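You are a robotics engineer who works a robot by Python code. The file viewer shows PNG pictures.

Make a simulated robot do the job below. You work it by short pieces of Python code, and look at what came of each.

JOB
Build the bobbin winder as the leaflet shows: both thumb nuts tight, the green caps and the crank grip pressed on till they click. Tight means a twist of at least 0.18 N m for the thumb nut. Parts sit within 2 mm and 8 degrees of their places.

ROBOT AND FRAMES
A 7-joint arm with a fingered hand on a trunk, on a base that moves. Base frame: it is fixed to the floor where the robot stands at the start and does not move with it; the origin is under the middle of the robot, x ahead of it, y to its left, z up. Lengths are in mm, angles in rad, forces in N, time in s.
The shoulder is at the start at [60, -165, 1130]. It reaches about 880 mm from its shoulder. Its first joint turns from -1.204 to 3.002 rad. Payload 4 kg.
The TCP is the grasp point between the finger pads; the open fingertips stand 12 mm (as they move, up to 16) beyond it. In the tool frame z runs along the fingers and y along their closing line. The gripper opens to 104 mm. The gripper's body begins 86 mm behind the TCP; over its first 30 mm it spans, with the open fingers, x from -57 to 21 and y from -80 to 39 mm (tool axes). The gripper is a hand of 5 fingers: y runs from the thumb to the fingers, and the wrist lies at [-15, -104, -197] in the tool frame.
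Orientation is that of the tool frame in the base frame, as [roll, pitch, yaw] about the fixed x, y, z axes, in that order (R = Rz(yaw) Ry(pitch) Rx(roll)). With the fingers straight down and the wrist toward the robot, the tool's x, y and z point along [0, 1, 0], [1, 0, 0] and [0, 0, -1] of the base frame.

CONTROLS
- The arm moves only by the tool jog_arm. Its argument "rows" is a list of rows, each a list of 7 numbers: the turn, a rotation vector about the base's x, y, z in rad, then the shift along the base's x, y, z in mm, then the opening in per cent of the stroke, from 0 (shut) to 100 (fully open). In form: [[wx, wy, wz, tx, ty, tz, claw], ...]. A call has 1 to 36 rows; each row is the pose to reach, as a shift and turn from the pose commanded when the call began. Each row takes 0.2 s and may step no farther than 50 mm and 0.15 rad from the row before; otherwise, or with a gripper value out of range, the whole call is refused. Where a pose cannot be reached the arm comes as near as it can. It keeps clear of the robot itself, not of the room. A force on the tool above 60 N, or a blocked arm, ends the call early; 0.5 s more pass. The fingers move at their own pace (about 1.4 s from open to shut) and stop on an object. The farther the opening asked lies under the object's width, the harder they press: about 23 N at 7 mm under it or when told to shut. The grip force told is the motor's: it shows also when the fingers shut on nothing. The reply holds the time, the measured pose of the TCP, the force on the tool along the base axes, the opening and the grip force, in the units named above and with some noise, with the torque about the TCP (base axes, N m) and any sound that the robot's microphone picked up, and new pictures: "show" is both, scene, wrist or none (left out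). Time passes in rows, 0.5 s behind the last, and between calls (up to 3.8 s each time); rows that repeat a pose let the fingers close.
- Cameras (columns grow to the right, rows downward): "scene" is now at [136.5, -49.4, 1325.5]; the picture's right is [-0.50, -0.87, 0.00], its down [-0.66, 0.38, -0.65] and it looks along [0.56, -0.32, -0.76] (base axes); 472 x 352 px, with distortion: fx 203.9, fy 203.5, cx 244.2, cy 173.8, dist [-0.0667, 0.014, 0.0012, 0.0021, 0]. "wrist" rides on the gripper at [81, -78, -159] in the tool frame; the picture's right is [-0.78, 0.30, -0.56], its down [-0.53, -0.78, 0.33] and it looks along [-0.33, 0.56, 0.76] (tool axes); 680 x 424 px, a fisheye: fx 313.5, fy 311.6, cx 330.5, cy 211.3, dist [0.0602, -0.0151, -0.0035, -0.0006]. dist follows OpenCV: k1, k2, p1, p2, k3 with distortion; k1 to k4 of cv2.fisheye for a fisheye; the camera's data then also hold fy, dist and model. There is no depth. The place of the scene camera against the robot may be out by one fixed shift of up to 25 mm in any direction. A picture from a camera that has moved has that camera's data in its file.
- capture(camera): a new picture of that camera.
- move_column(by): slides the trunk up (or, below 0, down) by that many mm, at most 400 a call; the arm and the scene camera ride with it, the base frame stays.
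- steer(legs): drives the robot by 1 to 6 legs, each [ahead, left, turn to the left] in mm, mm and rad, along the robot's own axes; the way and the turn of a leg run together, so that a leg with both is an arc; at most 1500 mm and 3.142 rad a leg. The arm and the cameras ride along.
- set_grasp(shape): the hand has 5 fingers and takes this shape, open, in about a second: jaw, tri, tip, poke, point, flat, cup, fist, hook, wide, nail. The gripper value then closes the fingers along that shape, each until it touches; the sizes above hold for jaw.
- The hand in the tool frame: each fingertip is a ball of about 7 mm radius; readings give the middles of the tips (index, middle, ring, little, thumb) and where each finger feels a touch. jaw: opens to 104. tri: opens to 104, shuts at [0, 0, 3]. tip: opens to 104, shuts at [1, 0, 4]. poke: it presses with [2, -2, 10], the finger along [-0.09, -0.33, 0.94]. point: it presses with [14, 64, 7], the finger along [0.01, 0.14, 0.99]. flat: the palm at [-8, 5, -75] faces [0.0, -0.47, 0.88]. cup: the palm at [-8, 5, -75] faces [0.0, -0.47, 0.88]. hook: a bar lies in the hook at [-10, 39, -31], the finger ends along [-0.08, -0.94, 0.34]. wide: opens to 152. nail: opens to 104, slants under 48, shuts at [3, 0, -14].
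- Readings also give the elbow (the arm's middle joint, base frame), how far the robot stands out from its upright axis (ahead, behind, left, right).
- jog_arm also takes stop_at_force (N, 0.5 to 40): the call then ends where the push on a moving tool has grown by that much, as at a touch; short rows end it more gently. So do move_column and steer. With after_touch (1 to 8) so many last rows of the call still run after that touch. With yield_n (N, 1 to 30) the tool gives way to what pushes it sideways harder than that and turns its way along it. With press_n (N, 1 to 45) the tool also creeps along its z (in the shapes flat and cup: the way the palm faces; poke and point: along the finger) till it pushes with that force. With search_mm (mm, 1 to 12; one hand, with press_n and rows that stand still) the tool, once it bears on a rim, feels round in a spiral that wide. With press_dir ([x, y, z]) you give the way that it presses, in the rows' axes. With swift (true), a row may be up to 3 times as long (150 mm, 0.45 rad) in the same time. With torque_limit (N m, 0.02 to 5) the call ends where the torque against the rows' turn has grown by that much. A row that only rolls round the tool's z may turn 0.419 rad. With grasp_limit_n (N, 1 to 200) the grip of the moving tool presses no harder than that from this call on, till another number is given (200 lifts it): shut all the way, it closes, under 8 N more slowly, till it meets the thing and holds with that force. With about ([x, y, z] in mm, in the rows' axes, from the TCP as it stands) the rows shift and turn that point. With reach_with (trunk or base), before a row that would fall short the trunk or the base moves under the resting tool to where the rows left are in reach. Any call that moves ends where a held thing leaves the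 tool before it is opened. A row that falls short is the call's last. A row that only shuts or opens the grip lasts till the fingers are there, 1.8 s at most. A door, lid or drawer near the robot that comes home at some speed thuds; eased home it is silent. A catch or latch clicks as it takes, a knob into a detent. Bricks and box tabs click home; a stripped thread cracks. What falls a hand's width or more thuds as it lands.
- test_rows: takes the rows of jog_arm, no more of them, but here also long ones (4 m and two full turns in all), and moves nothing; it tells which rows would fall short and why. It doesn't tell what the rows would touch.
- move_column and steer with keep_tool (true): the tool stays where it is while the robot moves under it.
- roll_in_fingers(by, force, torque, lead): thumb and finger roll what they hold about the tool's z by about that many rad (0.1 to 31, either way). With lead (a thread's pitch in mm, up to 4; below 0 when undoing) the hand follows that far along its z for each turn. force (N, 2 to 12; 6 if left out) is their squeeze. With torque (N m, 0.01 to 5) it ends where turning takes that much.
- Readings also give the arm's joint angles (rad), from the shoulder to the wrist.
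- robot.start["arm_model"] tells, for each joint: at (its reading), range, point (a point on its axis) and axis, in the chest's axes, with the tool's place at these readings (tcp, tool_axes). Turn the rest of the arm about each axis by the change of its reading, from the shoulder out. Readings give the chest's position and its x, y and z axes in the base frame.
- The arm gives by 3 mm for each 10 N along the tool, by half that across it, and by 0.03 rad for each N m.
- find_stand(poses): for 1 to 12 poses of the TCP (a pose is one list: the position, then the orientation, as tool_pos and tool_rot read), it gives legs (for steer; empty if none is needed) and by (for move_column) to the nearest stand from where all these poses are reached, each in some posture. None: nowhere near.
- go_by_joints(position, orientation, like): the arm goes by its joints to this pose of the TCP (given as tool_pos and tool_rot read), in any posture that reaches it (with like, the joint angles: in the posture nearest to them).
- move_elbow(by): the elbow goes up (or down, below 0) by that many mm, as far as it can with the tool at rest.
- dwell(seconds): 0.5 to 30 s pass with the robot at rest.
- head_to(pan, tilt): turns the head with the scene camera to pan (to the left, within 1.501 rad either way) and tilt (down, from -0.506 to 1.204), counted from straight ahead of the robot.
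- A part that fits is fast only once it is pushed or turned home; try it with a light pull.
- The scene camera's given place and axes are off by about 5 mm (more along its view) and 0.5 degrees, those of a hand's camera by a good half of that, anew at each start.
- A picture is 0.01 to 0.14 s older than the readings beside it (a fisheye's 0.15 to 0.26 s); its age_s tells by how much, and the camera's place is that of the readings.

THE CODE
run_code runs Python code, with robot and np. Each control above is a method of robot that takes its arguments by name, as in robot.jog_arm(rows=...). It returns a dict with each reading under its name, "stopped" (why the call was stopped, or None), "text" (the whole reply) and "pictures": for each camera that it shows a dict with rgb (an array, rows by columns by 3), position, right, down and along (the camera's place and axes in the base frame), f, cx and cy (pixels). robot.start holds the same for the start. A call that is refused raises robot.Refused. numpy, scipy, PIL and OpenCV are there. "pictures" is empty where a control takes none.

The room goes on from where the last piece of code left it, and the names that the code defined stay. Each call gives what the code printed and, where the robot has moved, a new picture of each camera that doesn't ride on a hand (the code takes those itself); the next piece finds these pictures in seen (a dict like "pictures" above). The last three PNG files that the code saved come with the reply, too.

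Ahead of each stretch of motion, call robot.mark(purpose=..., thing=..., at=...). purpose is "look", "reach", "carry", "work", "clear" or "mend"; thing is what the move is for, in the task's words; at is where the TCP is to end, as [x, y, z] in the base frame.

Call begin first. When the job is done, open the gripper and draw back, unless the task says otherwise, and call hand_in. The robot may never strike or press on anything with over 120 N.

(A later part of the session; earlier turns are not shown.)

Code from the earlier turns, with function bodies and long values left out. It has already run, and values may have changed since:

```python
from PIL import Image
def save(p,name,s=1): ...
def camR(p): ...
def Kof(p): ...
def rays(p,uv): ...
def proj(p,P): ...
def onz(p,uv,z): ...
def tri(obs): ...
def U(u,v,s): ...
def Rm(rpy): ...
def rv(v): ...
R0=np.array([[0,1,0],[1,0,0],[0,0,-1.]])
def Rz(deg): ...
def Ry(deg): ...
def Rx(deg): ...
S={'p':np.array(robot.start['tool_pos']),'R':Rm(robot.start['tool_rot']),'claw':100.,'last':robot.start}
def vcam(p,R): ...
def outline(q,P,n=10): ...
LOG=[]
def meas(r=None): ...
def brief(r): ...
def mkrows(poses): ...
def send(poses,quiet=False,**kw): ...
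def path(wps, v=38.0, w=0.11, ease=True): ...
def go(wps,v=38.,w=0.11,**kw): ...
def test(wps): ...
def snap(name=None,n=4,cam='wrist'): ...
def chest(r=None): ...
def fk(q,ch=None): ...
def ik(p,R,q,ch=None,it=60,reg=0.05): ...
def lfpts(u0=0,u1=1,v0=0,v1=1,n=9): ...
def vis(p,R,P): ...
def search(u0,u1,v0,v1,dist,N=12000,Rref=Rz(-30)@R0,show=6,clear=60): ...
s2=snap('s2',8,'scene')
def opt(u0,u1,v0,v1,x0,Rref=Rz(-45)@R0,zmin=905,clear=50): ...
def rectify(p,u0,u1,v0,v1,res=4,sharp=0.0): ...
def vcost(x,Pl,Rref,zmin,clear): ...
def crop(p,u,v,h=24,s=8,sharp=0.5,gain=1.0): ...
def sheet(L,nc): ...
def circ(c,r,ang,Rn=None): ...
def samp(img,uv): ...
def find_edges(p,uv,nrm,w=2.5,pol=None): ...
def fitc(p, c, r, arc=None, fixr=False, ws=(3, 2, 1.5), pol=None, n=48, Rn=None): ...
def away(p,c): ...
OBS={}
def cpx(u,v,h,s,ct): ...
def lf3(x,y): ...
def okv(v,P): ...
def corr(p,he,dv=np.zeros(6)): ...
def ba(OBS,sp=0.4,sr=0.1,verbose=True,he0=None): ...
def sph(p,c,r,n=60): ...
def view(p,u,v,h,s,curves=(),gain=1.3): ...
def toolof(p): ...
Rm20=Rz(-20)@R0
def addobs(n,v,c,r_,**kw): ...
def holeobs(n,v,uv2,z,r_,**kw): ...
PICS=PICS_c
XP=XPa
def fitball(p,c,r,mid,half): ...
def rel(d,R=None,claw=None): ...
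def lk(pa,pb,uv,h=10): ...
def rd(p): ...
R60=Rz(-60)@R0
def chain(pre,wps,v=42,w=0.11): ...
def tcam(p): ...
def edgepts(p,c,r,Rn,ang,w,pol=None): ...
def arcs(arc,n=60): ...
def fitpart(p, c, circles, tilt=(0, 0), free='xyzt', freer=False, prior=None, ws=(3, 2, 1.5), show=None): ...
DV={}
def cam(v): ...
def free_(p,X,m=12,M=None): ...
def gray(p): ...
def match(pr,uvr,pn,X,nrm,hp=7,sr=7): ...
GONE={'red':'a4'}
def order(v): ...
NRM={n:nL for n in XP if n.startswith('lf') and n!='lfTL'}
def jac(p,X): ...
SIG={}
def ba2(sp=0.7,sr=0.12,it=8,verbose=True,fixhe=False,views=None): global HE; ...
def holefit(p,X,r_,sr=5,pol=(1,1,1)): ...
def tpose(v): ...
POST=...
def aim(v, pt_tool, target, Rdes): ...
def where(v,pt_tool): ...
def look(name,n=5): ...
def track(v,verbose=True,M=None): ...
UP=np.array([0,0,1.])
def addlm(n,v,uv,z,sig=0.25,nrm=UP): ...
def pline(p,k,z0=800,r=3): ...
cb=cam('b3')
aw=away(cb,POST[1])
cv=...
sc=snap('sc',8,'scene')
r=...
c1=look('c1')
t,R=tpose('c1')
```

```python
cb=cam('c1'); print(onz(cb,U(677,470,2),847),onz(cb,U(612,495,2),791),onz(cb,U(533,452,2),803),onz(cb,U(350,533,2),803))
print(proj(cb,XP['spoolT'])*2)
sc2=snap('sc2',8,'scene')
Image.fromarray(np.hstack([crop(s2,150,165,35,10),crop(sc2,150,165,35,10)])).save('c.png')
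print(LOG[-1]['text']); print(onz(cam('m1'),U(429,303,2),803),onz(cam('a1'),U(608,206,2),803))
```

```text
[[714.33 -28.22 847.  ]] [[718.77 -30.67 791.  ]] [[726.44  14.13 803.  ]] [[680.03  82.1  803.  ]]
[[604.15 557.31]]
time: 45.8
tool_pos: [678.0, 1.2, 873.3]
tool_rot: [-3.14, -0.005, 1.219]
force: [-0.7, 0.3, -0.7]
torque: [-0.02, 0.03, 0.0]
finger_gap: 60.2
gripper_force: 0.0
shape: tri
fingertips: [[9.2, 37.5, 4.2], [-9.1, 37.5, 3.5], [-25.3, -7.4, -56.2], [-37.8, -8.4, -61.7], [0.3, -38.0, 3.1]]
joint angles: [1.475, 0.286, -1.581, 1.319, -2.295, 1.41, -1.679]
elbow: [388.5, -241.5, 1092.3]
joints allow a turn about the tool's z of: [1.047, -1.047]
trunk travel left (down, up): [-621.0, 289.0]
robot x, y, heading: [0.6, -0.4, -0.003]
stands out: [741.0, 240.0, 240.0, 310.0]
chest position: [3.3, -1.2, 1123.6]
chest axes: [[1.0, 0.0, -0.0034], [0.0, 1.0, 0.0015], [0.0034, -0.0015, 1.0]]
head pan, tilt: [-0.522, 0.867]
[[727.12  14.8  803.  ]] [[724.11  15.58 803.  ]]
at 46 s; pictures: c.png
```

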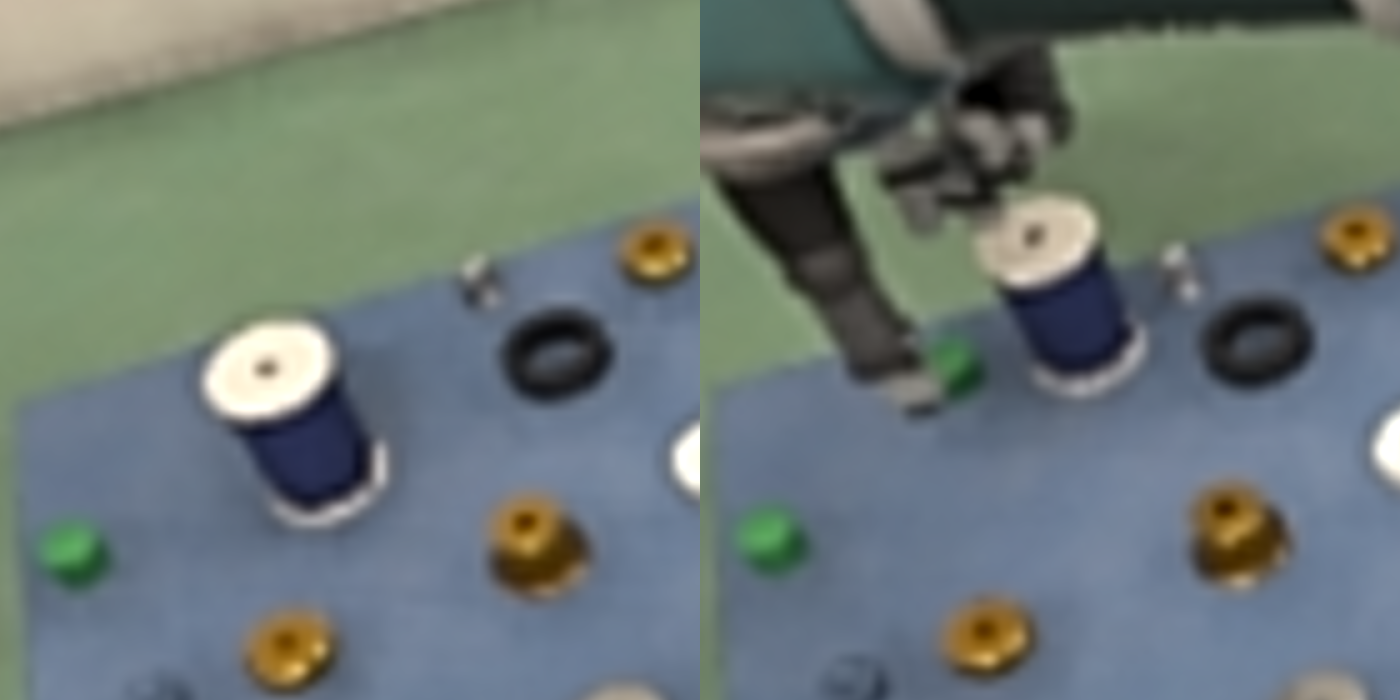

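```python
GONE['spoolT']='c1'
aw=away(cb,[714,-28,847]); print(aw)
x,e,cv=fitpart(cb,[714.3,-28.2,847],[(0,19.3,[(aw+130,aw+290)],(1,1,1))],free='xy',prior=None); print(x,e)
x2,e,cv2_=fitpart(cb,[716,-29,789],[(0,19.3,[(aw+110,aw+250)],None)],free='xy',ws=(4,3,2)); print(x2,e)
Image.fromarray(view(cb,325,242,45,9,cv+cv2_)).save('d.png')
SP=np.array([x[0],x[1],847.])
pc,Rc=aim('c1',[0,0,0],SP+[0,0,17],Rm20)
r=go([(pc+[-8,6,8],Rc,None),(pc,Rc,None)],v=25)
c2=look('c2'); track('c2'); ba2(verbose=False,it=4); save(c2,'w.png',2)
cb=cam('c2'); c,rr,e=holefit(cb,SP,3.2); print(c,rr,e); t,R=tpose('c2'); print(R.T@(c-t))
```

```text
-58.36036754636595
[714.88 -26.52 847.     0.     0.    19.3 ] 0.3831265515827231
[720.61 -33.74 789.     0.     0.    19.3 ] 0.23725580326179596
t=46.9 pos=[715.8 -27.8 864.9] cmd-err=[ 1.98 -0.46  1.44] rotErr=[0.06 0.24 0.26] F=[0.4, 0.3, -0.6] T=[0.01, 0.01, 0.0] gap=60.2 gf=0.1 stop=None | joints allow a turn about the tool's z of: [0.873, -0.873]
c2 patches 0 ['big']
HE [-1.55  2.78 -2.06] [-0.37  0.02  0.3 ] sd [0.78 0.7  1.08] [0.09 0.06 0.07]
[717.46 -29.4  847.  ] 3.3011035033936227 0.09281995637599486
[ 0.27  4.09 17.79]
at 47 s; pictures: scene, d.png, w.png
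```

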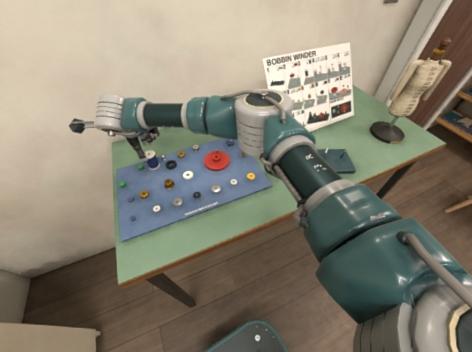

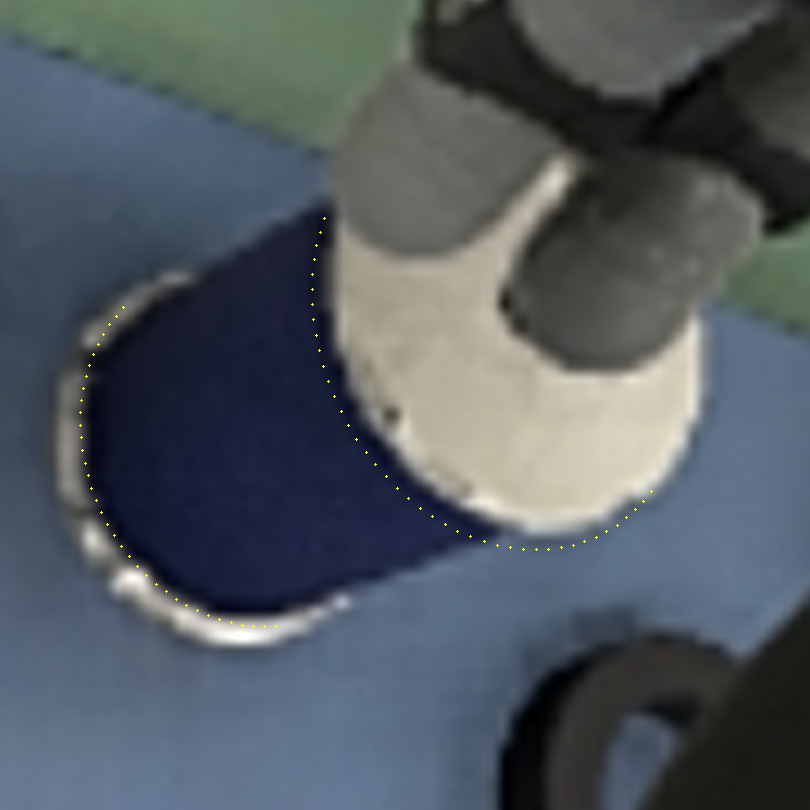

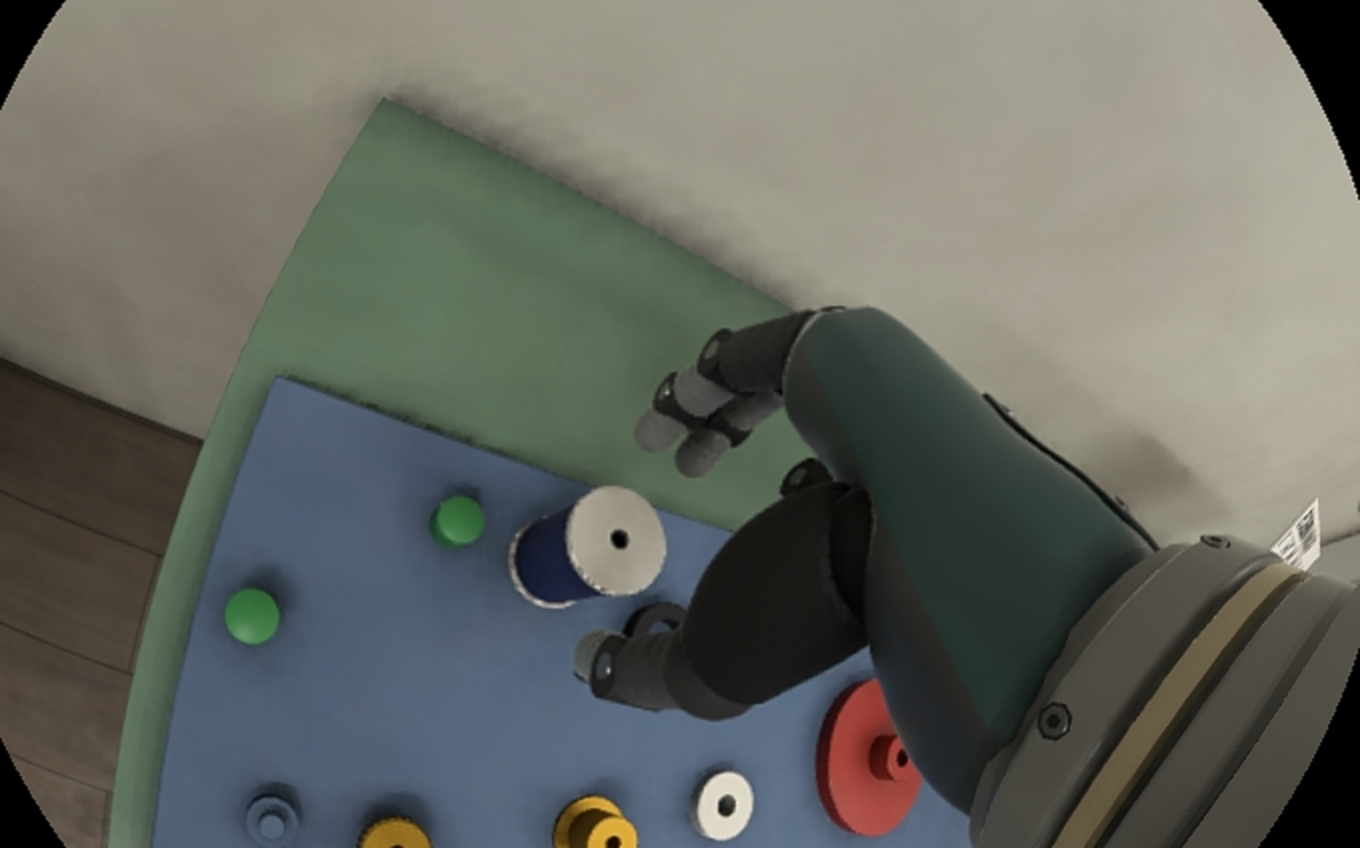

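```python
OBS['matfl'].update({'c1':U(367,327,2),'c2':U(279,376,2)})
OBS['tfl']={'w0':U(616,209,2),'m1':U(489,82,2),'c1':U(443,88,2),'c2':U(385,97,2)}; SIG['tfl']=0.5; NRM['tfl']=UP
d=R@np.array([0.3,4.1,0])
r=go([rel(d*0.8+[0,0,-8]),rel(d+[0,0,-29],claw=54)],v=14)
c3=look('c3'); ba2(verbose=False,it=3); track('c3'); ba2(verbose=False,it=3)
cb=cam('c3'); c,rr,e=holefit(cb,c,3.2); print(c,rr,e); t,R=tpose('c3'); pt=R.T@(c-t); print(pt)
if np.hypot(*pt[:2])<2.5 and e<0.2:
    r=send([rel([0,0,0],claw=20.)],grasp_limit_n=10); print(r['fingertips'])
c4=look('c4'); save(c4,'w.png',2)
```

```text
t=48.1 pos=[718.9 -28.9 836. ] cmd-err=[ 1.12 -0.46  1.56] rotErr=[0.05 0.05 0.03] F=[-0.9, 0.2, -0.2] T=[0.02, 0.02, 0.01] gap=56.3 gf=0.1 stop=None | joints allow a turn about the tool's z of: [0.873, -0.873]
HE [-1.7   3.01 -2.22] [-0.41  0.03  0.29] sd [0.77 0.69 1.08] [0.08 0.06 0.07]
c3 patches 2 ['big', 'matfl', 'tfl']
HE [-1.87  2.99 -2.23] [-0.41  0.02  0.28] sd [0.77 0.68 1.07] [0.08 0.06 0.07]
[717.93 -29.84 847.  ] 3.3420300578058892 0.08994816600555311
[ -2.04  -1.6  -11.81]
at 48 s; pictures: scene, w.png
```

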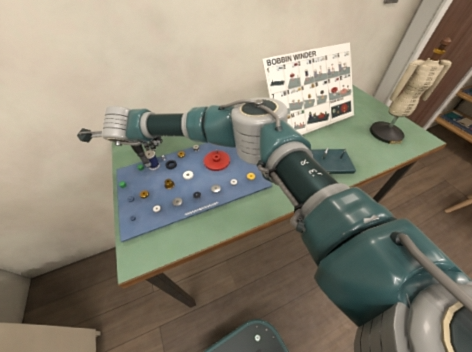

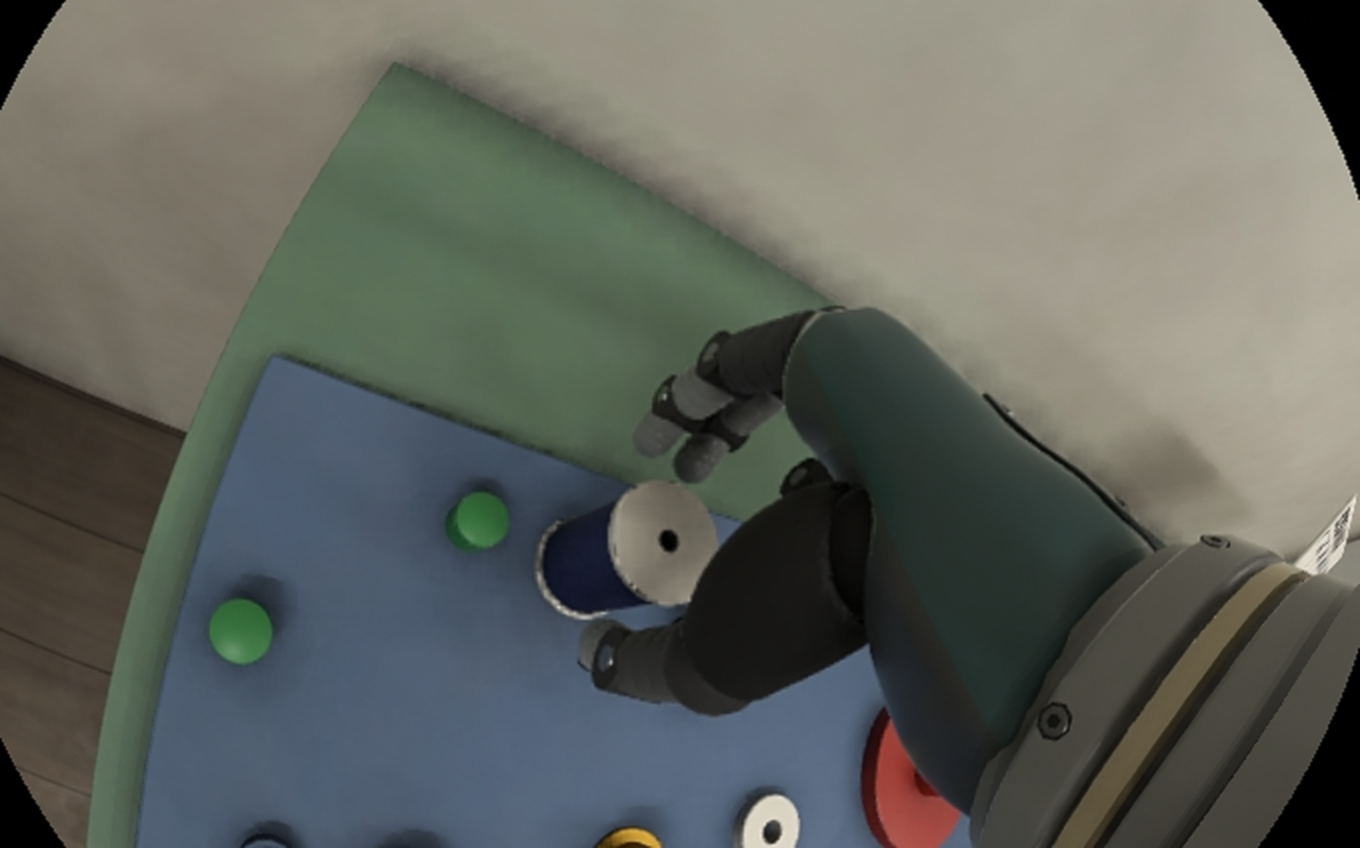

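```python
r=send([rel([0,0,0],claw=20.)],grasp_limit_n=10); print(r['fingertips'])
c5=look('c5')
def spoolfit(v,top=None):
    tb=tcam(PICS[v]); c,rr,e=holefit(tb,np.array([0,0,-12.]) if top is None else top,3.2,sr=6); return tb,c,rr,e
tb,c,rr,e=spoolfit('c5'); print(c,rr,e)
t3=tcam(PICS['c3'])
xs,e,cv3=fitpart(t3,pt+[0,0,58],[(0,19.3,[(-120,30)],None)],free='xy',ws=(3,2,1.5)); print('c3 bottom',xs,e)
xs,e,cv=fitpart(tb,c+[0,0,58],[(0,19.3,[(-90,30)],None)],free='xy',ws=(3,2,1.5)); print(xs,e)
Image.fromarray(np.hstack([view(t3,312,275,50,7,cv3,gain=1.6),view(tb,312,275,50,7,cv,gain=1.6)])).save('d.png')
```

```text
t=49.6 pos=[718.8 -28.7 835.9] cmd-err=[ 1.02 -0.26  1.46] rotErr=[0.05 0.05 0.03] F=[0.5, -0.5, -0.4] T=[0.02, 0.03, -0.01] gap=28.7 gf=7.0 stop=None | mean force: [0.09, -0.05, 0.06] | touch: [[6.6, 14.0, 3.7], [-5.9, 15.4, 2.5], -, -, [0.2, -17.5, 2.5]] | joints allow a turn about the tool's z of: [0.873, -0.873]
[[9.5, 19.1, 4.8], [-9.2, 20.8, 2.8], [-25.5, -7.6, -60.8], [-35.6, -7.1, -66.3], [0.3, -22.8, 3.0]]
[ -2.78   0.97 -12.  ] 3.3976917012105363 0.08845461521475172
c3 bottom [-3.55 -0.56 46.19  0.    0.   19.3 ] 0.35091338601339794
[-3.44  1.19 46.    0.    0.   19.3 ] 0.2177471978366266
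at 50 s; pictures: scene, d.png
```

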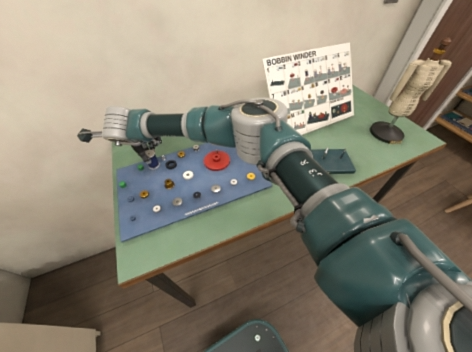

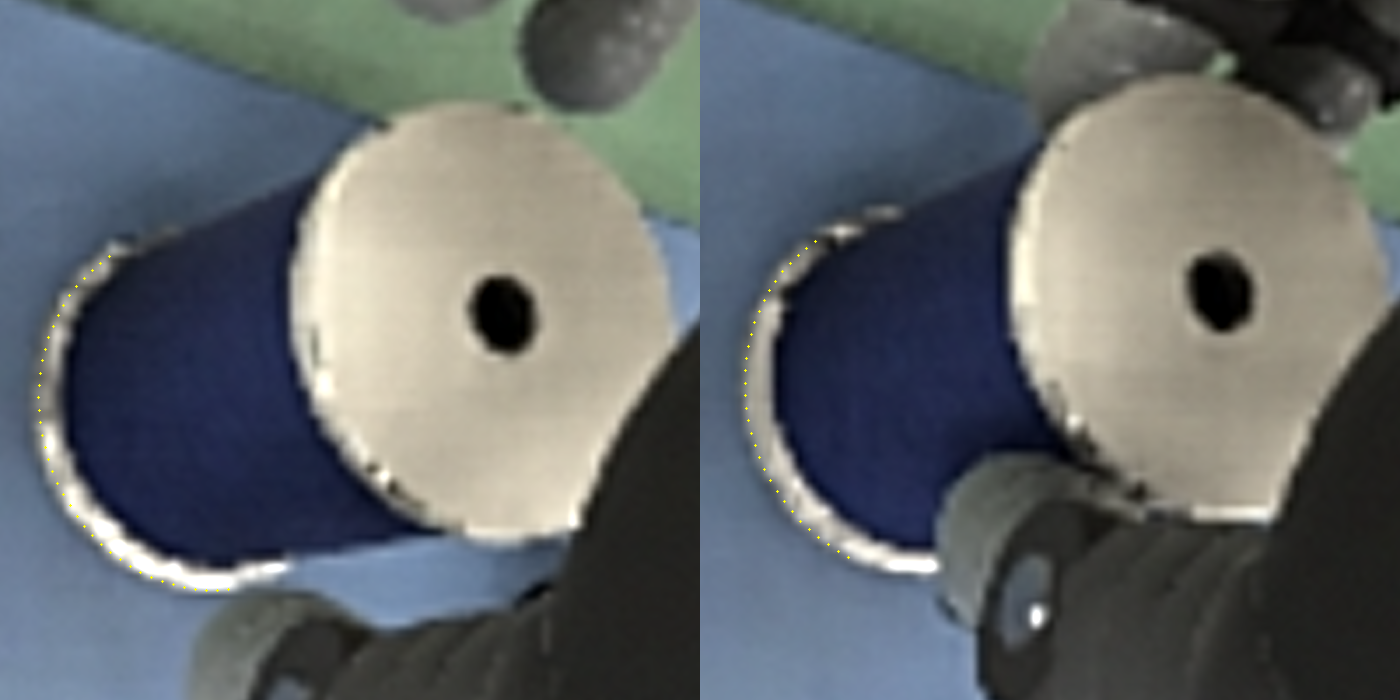

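```python
robot.mark(purpose='carry',thing='thread spool onto the spool pin',at=[516,-429,849])
P0=S['p'].copy()
hb=np.array([-1.9,0.2,46.])
tgt=POST[1]+[0,0,12]-R60@hb
poses=chain([rel([0,0,4]),rel([0,0,16])],[(P0+[-15,-15,70],Rz(-23)@R0,None),([590,-280,950],Rz(-45)@R0,None),(tgt+[2,8,8],R60,None),(tgt,R60,None)])
r=send(poses); print(r['fingertips'])
d1=look('d1'); track('d1'); ba2(verbose=False,it=4); print(DV['d1'])
tb,c,rr,e=spoolfit('d1',c); print(c,rr,e)
xs,e,cv=fitpart(tb,c+[0,0,58],[(0,19.3,[(-90,30)],None)],free='xy',ws=(3,2,1.5)); print(xs,e)
Image.fromarray(view(cam('d1'),295,280,70,8,cv+pline(cam('d1'),1,803),gain=1.6)).save('d.png')
```

```text
t=53.3 pos=[ 518.3 -429.5  928.7] cmd-err=[ 0.75 -1.62  0.7 ] rotErr=[0.05 0.1  0.02] F=[-0.2, -0.1, 1.0] T=[-0.01, 0.03, 0.04] gap=27.8 gf=10.5 stop=None | touch: [[8.2, 13.5, 4.3], [-5.7, 16.1, 2.4], -, -, [0.1, -17.4, 3.5]] | joints allow a turn about the tool's z of: [4.887, -1.047]
[[9.5, 19.1, 4.8], [-10.0, 19.9, 2.9], [-26.0, -4.0, -64.5], [-37.1, -7.2, -71.6], [0.3, -22.8, 3.0]]
d1 patches 85 ['yel', 'matfr', 'standb', 'plfl', 'plnl', 'hold1', 'gripT', 'guideT']
HE [-2.11  3.11 -2.13] [-0.43  0.01  0.28] sd [0.74 0.67 1.05] [0.08 0.05 0.07]
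[-0.79  0.07  0.44  0.   -0.   -0.  ]
[ -2.7    0.86 -12.  ] 3.446366200338189 0.10992498725655842
[-4.18  0.9  46.    0.    0.   19.3 ] 0.17315634738311703
at 53 s; pictures: scene, d.png
```

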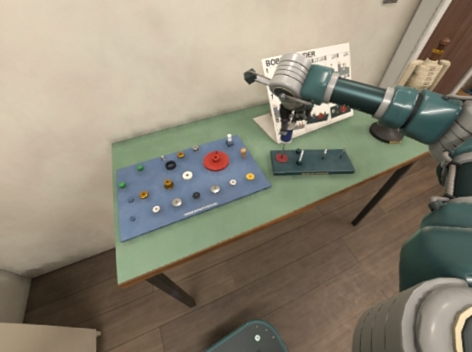

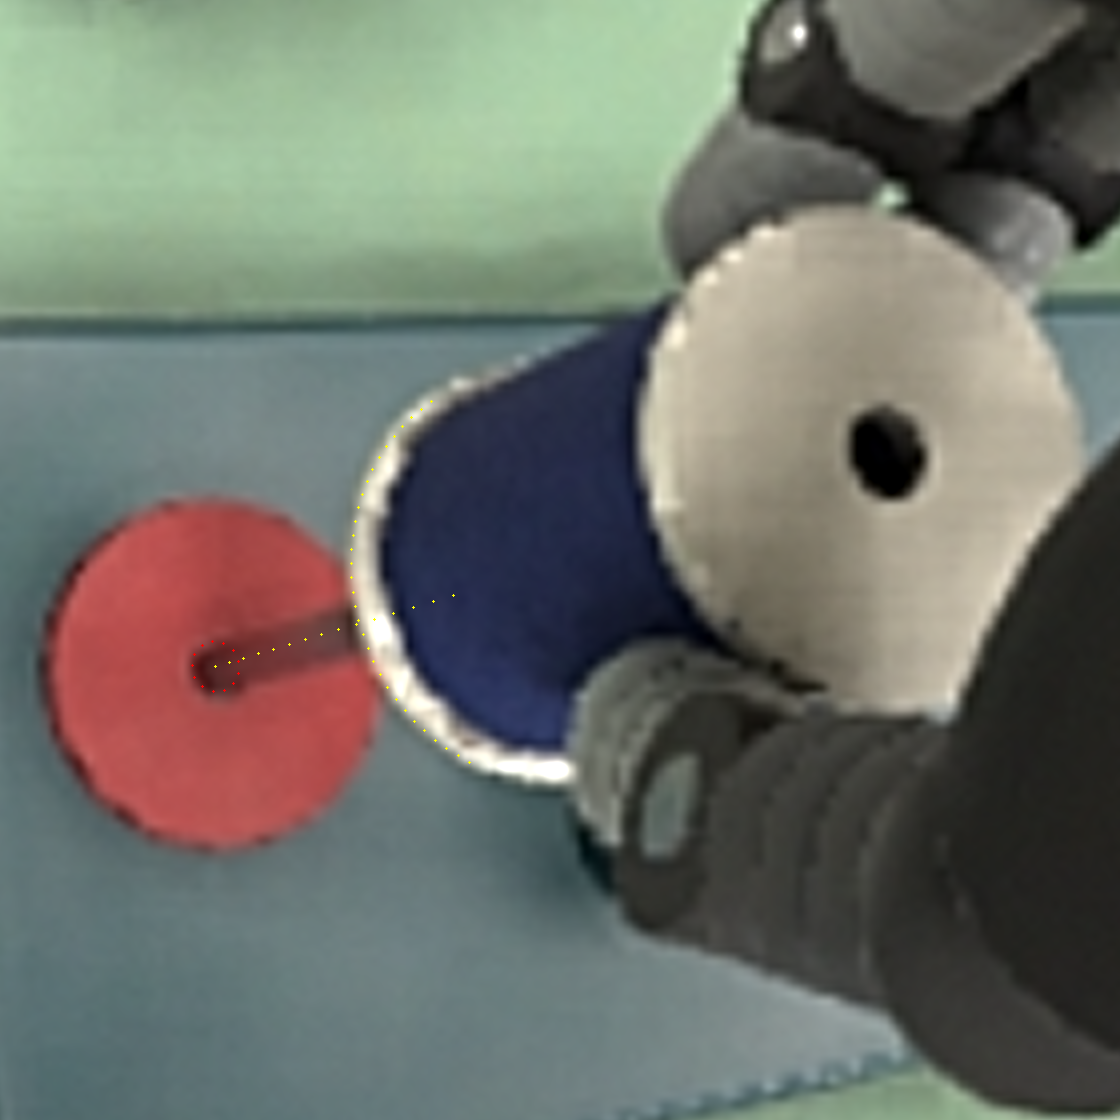

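```python
OBS['p1top']['b4']=np.array([300,275])+(np.array([827,553])+.5)/8-70
OBS['p1top']['b3']=np.array([326,276])+(np.array([1272-720,348])+.5)/30-12
ba2(verbose=False,it=3); print(XP['p1top'])
def post(k): return XP['p%dtop'%k]
hb=np.array([-2.5,0.1,46.]); e=where('d1',hb)-post(1); print(e)
dx,dy=-e[:2]
zs=[-3,-7,-10,-12.5,-15,-18,-21,-24,-28,-33,-38,-43,-48,-53,-58,-63,-68,-72,-75,-77,-78.5,-80,-81.5,-83]
r=send([rel([dx,dy,z]) for z in zs],stop_at_force=3.5); print(r['fingertips'])
d2=look('d2'); track('d2'); ba2(verbose=False,it=3)
print(where('d2',hb)-post(1), where('d2',hb))
save(d2,'w.png',2)
```

```text
HE [-2.1   3.15 -2.17] [-0.43  0.02  0.28] sd [0.74 0.67 1.05] [0.08 0.05 0.07]
[ 515.35 -429.34  871.49]
[ 0.05 -1.07 10.9 ]
t=58.5 pos=[ 517.7 -428.5  849.9] cmd-err=[0. 0. 0.] rotErr=[0. 0. 0.] F=[-1.1, 0.5, -0.8] T=[-0.02, -0.04, 0.0] gap=28.5 gf=8.0 stop=stopped in row 23: the force on the tool changed by as much as was asked; the commanded pose now lies on the row's line, as far along as the tool got | touch: [[6.7, 13.5, 3.9], [-6.8, 15.9, 2.7], -, -, [-1.3, -18.3, 3.1]] | joints allow a turn about the tool's z of: [4.887, -1.047] | stopped in row 23: the force on the tool changed by as much as was asked; the commanded pose now lies on the row's line, as far along as the tool got
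[[9.1, 17.6, 3.7], [-9.1, 19.8, 3.7], [-26.0, -4.0, -64.5], [-37.1, -7.2, -71.6], [-0.8, -23.4, 2.8]]
d2 patches 61 ['yel', 'matfr', 'standb', 'plfl', 'plnl', 'hold1', 'gripT', 'guideT']
HE [-2.05  3.2  -2.3 ] [-0.44  0.02  0.28] sd [0.72 0.66 1.04] [0.08 0.05 0.06]
[  0.68  -0.23 -68.49] [ 516.08 -429.6   803.25]
at 58 s; pictures: scene, w.png
```

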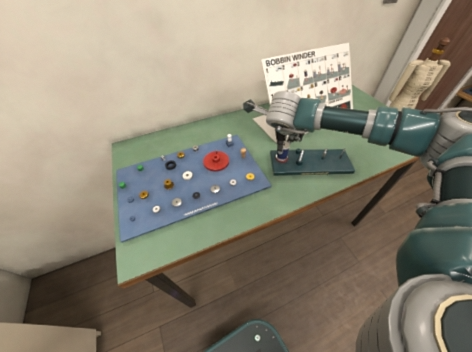

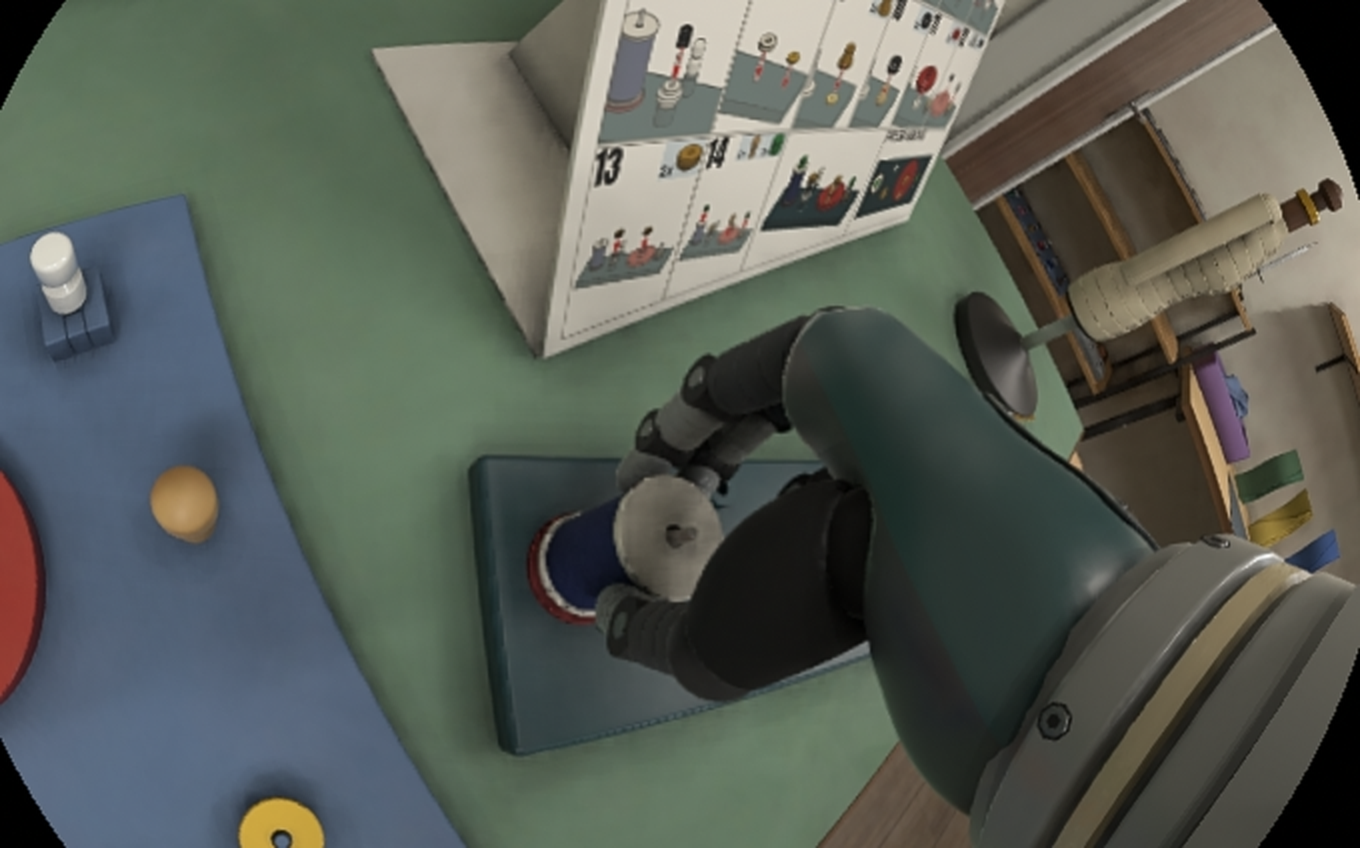

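```python
robot.mark(purpose='clear',thing='thread spool',at=[518,-428,890])
r=send([rel([0,0,0],claw=52.)],quiet=True)
print(XP['guideT'])
robot.mark(purpose='reach',thing='white thread guide',at=[679,-311,826])
G=XP['guideT'].copy()
r=go([rel([0,0,34]),(S['p']+[25,22,48],R60,45),([668,-320,872],R60,32),([G[0],G[1],856],R60,30)],v=36)
e1=look('e1'); track('e1'); ba2(verbose=False,it=3); save(cam('e1'),'w.png',2)
t,R=tpose('e1'); print(t,R.T@(XP['guideT']-t),XP['guideT'])
```

```text
[ 679.22 -312.02  836.83]
t=62.5 pos=[ 679.  -310.   855.8] cmd-err=[-0.22  2.02 -0.2 ] rotErr=[0.   0.07 0.08] F=[0.5, -0.5, 0.4] T=[0.03, -0.02, 0.02] gap=32.1 gf=0.0 stop=None | joints allow a turn about the tool's z of: [0.873, -1.222]
e1 patches 2 ['nut2', 'bob', 'whl', 'standb', 'plnl']
HE [-1.54  3.16 -1.93] [-0.41  0.03  0.27] sd [0.69 0.64 1.02] [0.08 0.05 0.06]
[ 679.51 -310.35  855.99] [-0.11  1.27 20.16] [ 679.99 -311.52  835.83]
at 62 s; pictures: scene, w.png
```

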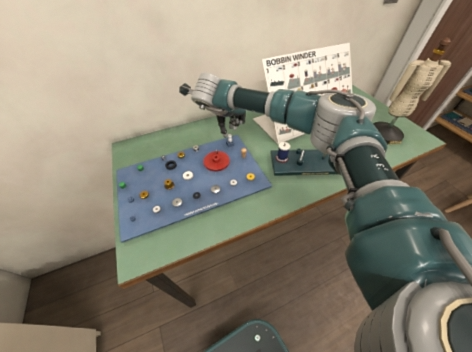

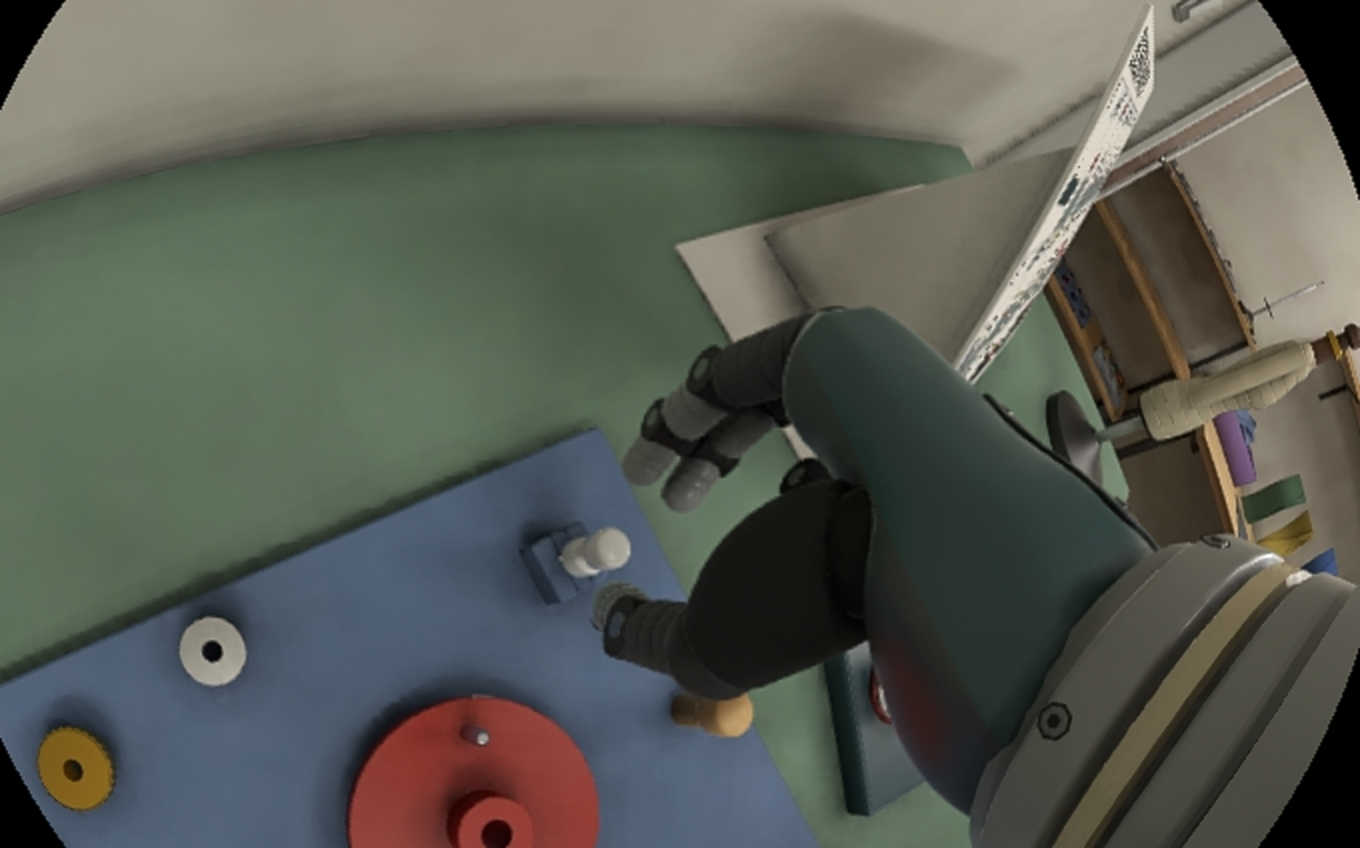

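```python
G=XP['guideT'].copy(); T=[]
A14=np.linspace(0,6.28,28)
for v in ('e1','d2','m2'):
    p=cam(v); cv=[(proj(p,circ([G[0],G[1],z],r_,A14)),col) for z,r_,col in ((836,5,'red'),(822,7,'cyan'),(802,7,'yellow'))]
    T.append(view(p,*proj(p,[G[0],G[1],815])[0],32,8,cv,gain=1.2))
Image.fromarray(np.hstack(T)).save('d.png')
Image.fromarray(rectify(PICS['LB'],0.5,0.67,0.62,0.88,12,0.7)).save('c.png')
```

```text
at 62 s; pictures: d.png, c.png
```

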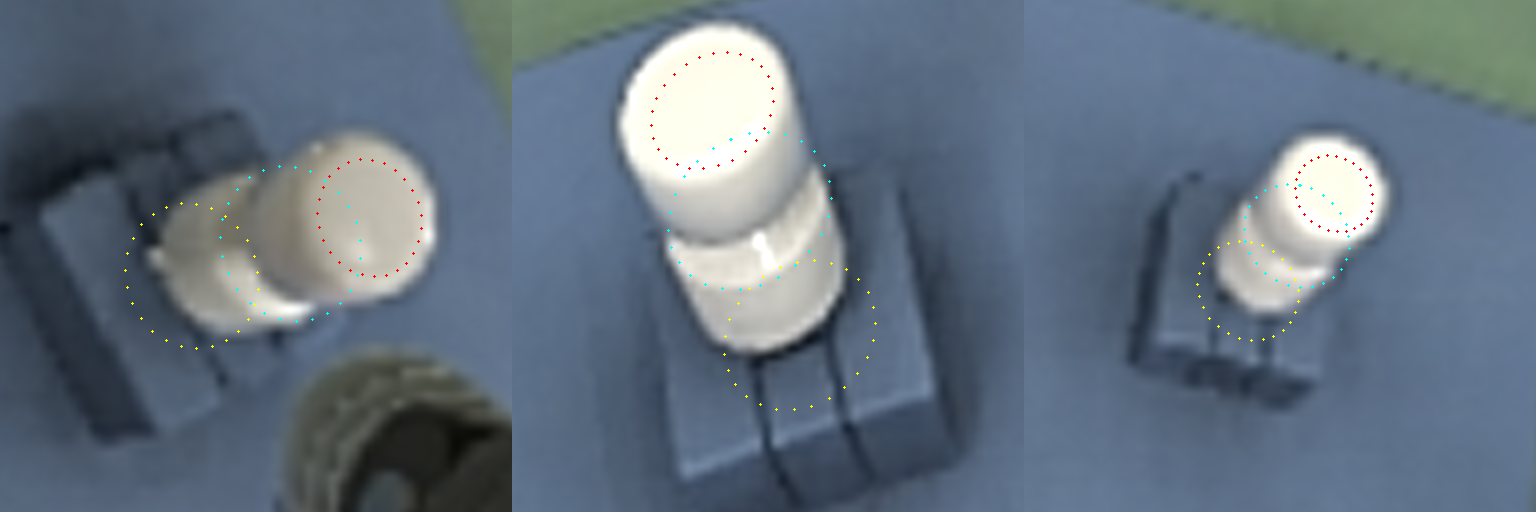

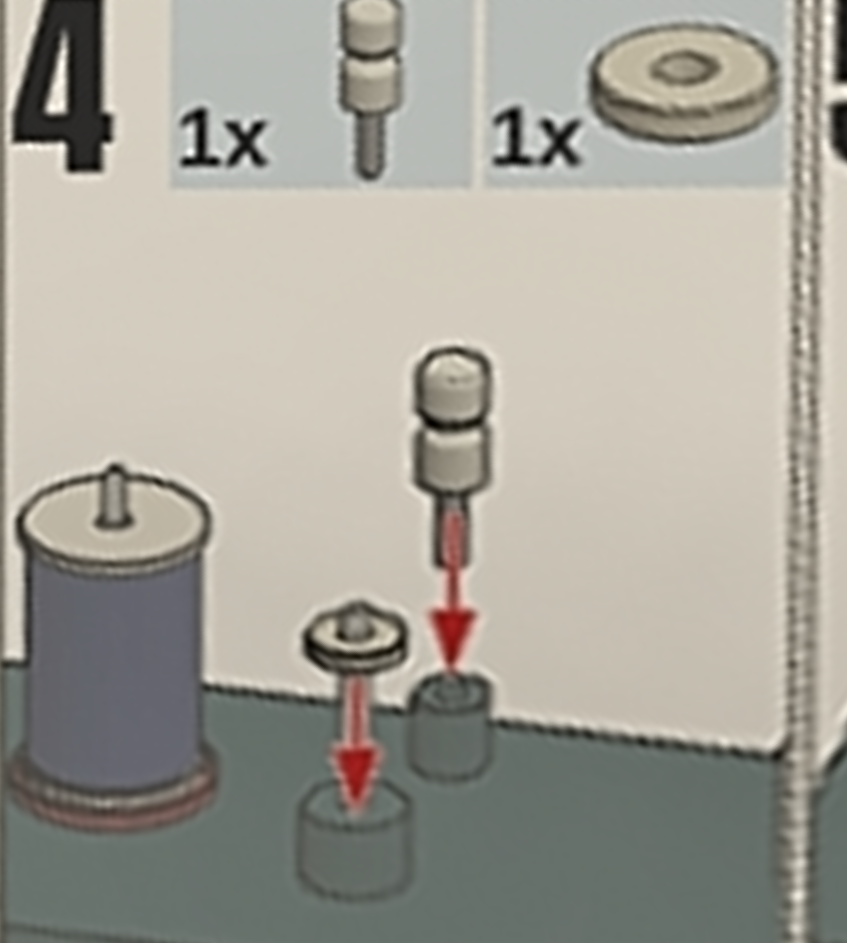

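```python
def topfit(p,c,r_,half=80,pol=None,ws=(3,2,1.5),fixr=True):
    aw=away(p,c); return fitc(p,c,r_,arc=[(aw,half)],fixr=fixr,pol=pol,ws=ws)
def cylfit(p,c,zs,r_,ws=(3,2,1.5),sides=(1,-1)):
    pass
t,R=tpose('e1'); pt=R.T@(G-t)
d=R@np.array([pt[0]+0.3,pt[1]+0.8,0]); dz=826-t[2]
r=go([rel(d+[0,0,-8]),rel(d+[0,0,dz],claw=26)],v=14)
e2=look('e2'); track('e2'); ba2(verbose=False,it=3); t,R=tpose('e2'); print(t,R.T@(XP['guideT']-t))
p=cam('e2'); G=XP['guideT']; cv=[(proj(p,circ([G[0],G[1],z],r_,A14)),col) for z,r_,col in ((836,5,'red'),(809,7,'yellow'))]
Image.fromarray(view(p,322,272,45,9,cv,gain=1.4)).save('d.png')
```

```text
t=63.8 pos=[ 681.6 -312.4  826.5] cmd-err=[1.19 1.32 0.49] rotErr=[0.   0.07 0.08] F=[0.3, 0.3, 0.7] T=[-0.02, 0.03, -0.05] gap=26.8 gf=0.0 stop=None | joints allow a turn about the tool's z of: [0.873, -1.222]
e2 patches 2 ['bob', 'standb', 'plnl']
HE [-1.34  3.1  -1.71] [-0.39  0.02  0.26] sd [0.67 0.63 1.01] [0.08 0.05 0.06]
[ 681.69 -312.85  825.97] [-0.47 -2.18 -9.65]
at 64 s; pictures: scene, d.png
```

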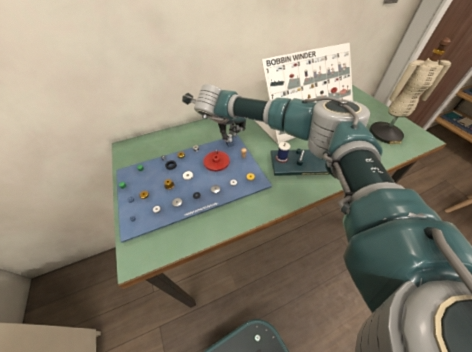

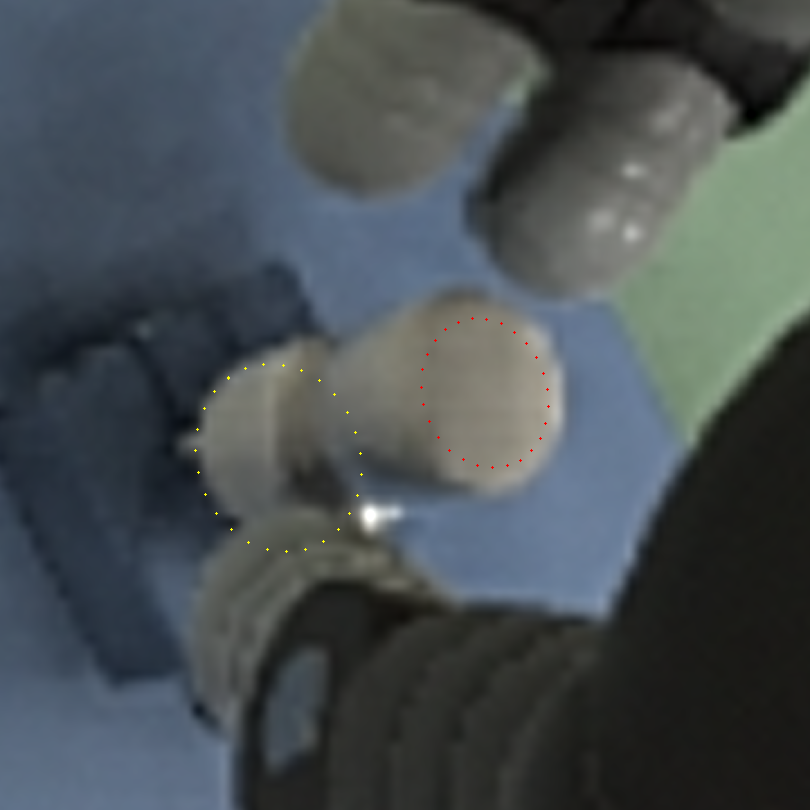

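```python
d=R@np.array([-0.3,-3.2,0])
r=send([rel(d*0.7,claw=23.),rel(d,claw=19.),rel(d,claw=0.)],grasp_limit_n=8); print(r['fingertips'])
e3=look('e3'); GONE['guideT']='e2'; track('e3'); ba2(verbose=False,it=3); t,R=tpose('e3'); print(t,R.T@(XP['guideT']-t))
p=cam('e3'); G=XP['guideT']; cv=[(proj(p,circ([G[0],G[1],z],r_,A14)),col) for z,r_,col in ((836,5,'red'),(809,7,'yellow'))]
Image.fromarray(view(p,322,272,45,9,cv,gain=1.4)).save('d.png')
```

```text
t=65.8 pos=[ 678.9 -311.2  825.3] cmd-err=[ 0.34 -0.11 -0.71] rotErr=[0.   0.07 0.08] F=[-0.5, -0.6, 0.5] T=[0.02, 0.01, -0.02] gap=7.8 gf=7.8 stop=None | touch: [[6.4, 7.2, 3.0], [-4.7, 5.3, 2.8], -, -, [1.6, -3.4, 1.8]] | joints allow a turn about the tool's z of: [0.873, -1.222]
[[9.4, 11.3, 3.6], [-9.2, 9.0, 3.0], [-25.2, -7.3, -56.7], [-34.8, -8.4, -62.8], [0.6, -9.7, 1.4]]
e3 patches 2 ['bob', 'standb', 'plnl']
HE [-1.39  3.08 -1.78] [-0.39  0.02  0.27] sd [0.66 0.62 1.01] [0.07 0.05 0.06]
[ 678.94 -310.22  825.62] [  0.49   1.48 -10.07]
at 66 s; pictures: scene, d.png
```

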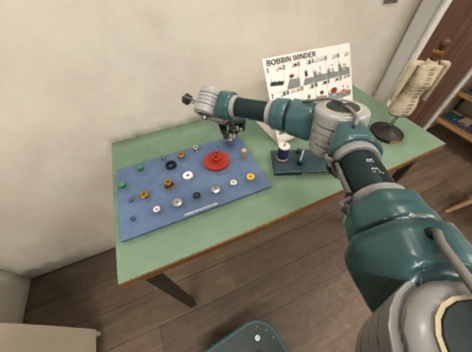

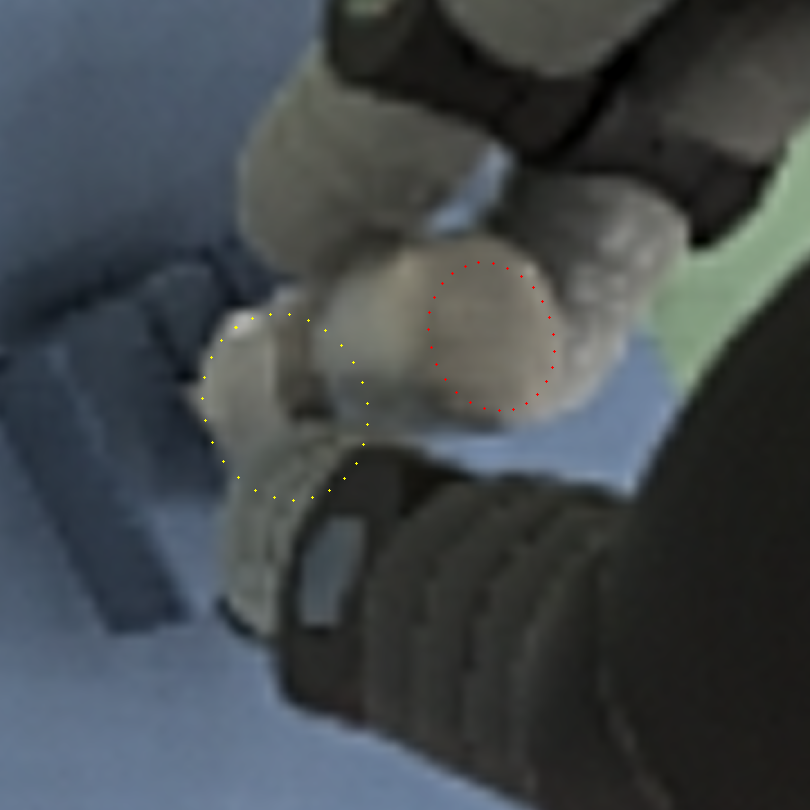

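```python
robot.mark(purpose='carry',thing='white thread guide into its socket',at=[508,-497,832])
P0=S['p'].copy(); hb=np.array([0.5,1.5,36.6]); SK=XP['sock'].copy(); print(SK)
tgt=SK+[0,0,12]-R60@hb
poses=chain([rel([0,0,2]),rel([0,0,7]),rel([0,0,15]),rel([0,0,27])],[(P0+[-18,-20,62],R60,None),([560,-452,912],R60,None),(tgt+[4,3,20],R60,None),(tgt,R60,None)],v=36)
r=send(poses); print(r['fingertips'])
f1=look('f1'); track('f1'); ba2(verbose=False,it=3); save(cam('f1'),'w.png',2)
t,R=tpose('f1'); print(t,R.T@(XP['sock']-t))
tb=tcam(PICS['f1']); cv=[(proj(tb,circ([0.5,1.5,z],r_,A14)),col) for z,r_,col in ((-10.2,5,'red'),(16.6,7,'yellow'),(36.6,3,'cyan'))]+[(proj(cam('f1'),circ(XP['sock'],3.1,A14)),'lime')]
Image.fromarray(view(tb,312,275,40,12,cv,gain=1.6)).save('d.png')
```

```text
[ 508.84 -496.61  815.93]
t=69.1 pos=[ 508.2 -494.4  864.8] cmd-err=[0.54 1.16 0.27] rotErr=[0.   0.07 0.08] F=[-0.5, -0.1, 0.1] T=[-0.03, 0.02, -0.03] gap=7.9 gf=8.5 stop=None | touch: [[6.6, 8.0, 3.1], [-4.4, 7.2, 4.0], -, -, [0.7, -3.9, 1.8]] | joints allow a turn about the tool's z of: [2.443, -0.873]
[[8.9, 11.5, 2.6], [-7.9, 9.5, 3.0], [-24.8, -4.1, -64.5], [-36.8, -6.0, -70.1], [0.6, -9.7, 1.4]]
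f1 patches 56 ['sock', 'matfr', 'standb', 'plfl']
HE [-1.36  3.19 -1.81] [-0.4   0.02  0.27] sd [0.66 0.61 1.  ] [0.07 0.05 0.06]
[ 507.84 -494.75  865.01] [ 0.05  2.29 49.14]
at 69 s; pictures: scene, w.png, d.png
```

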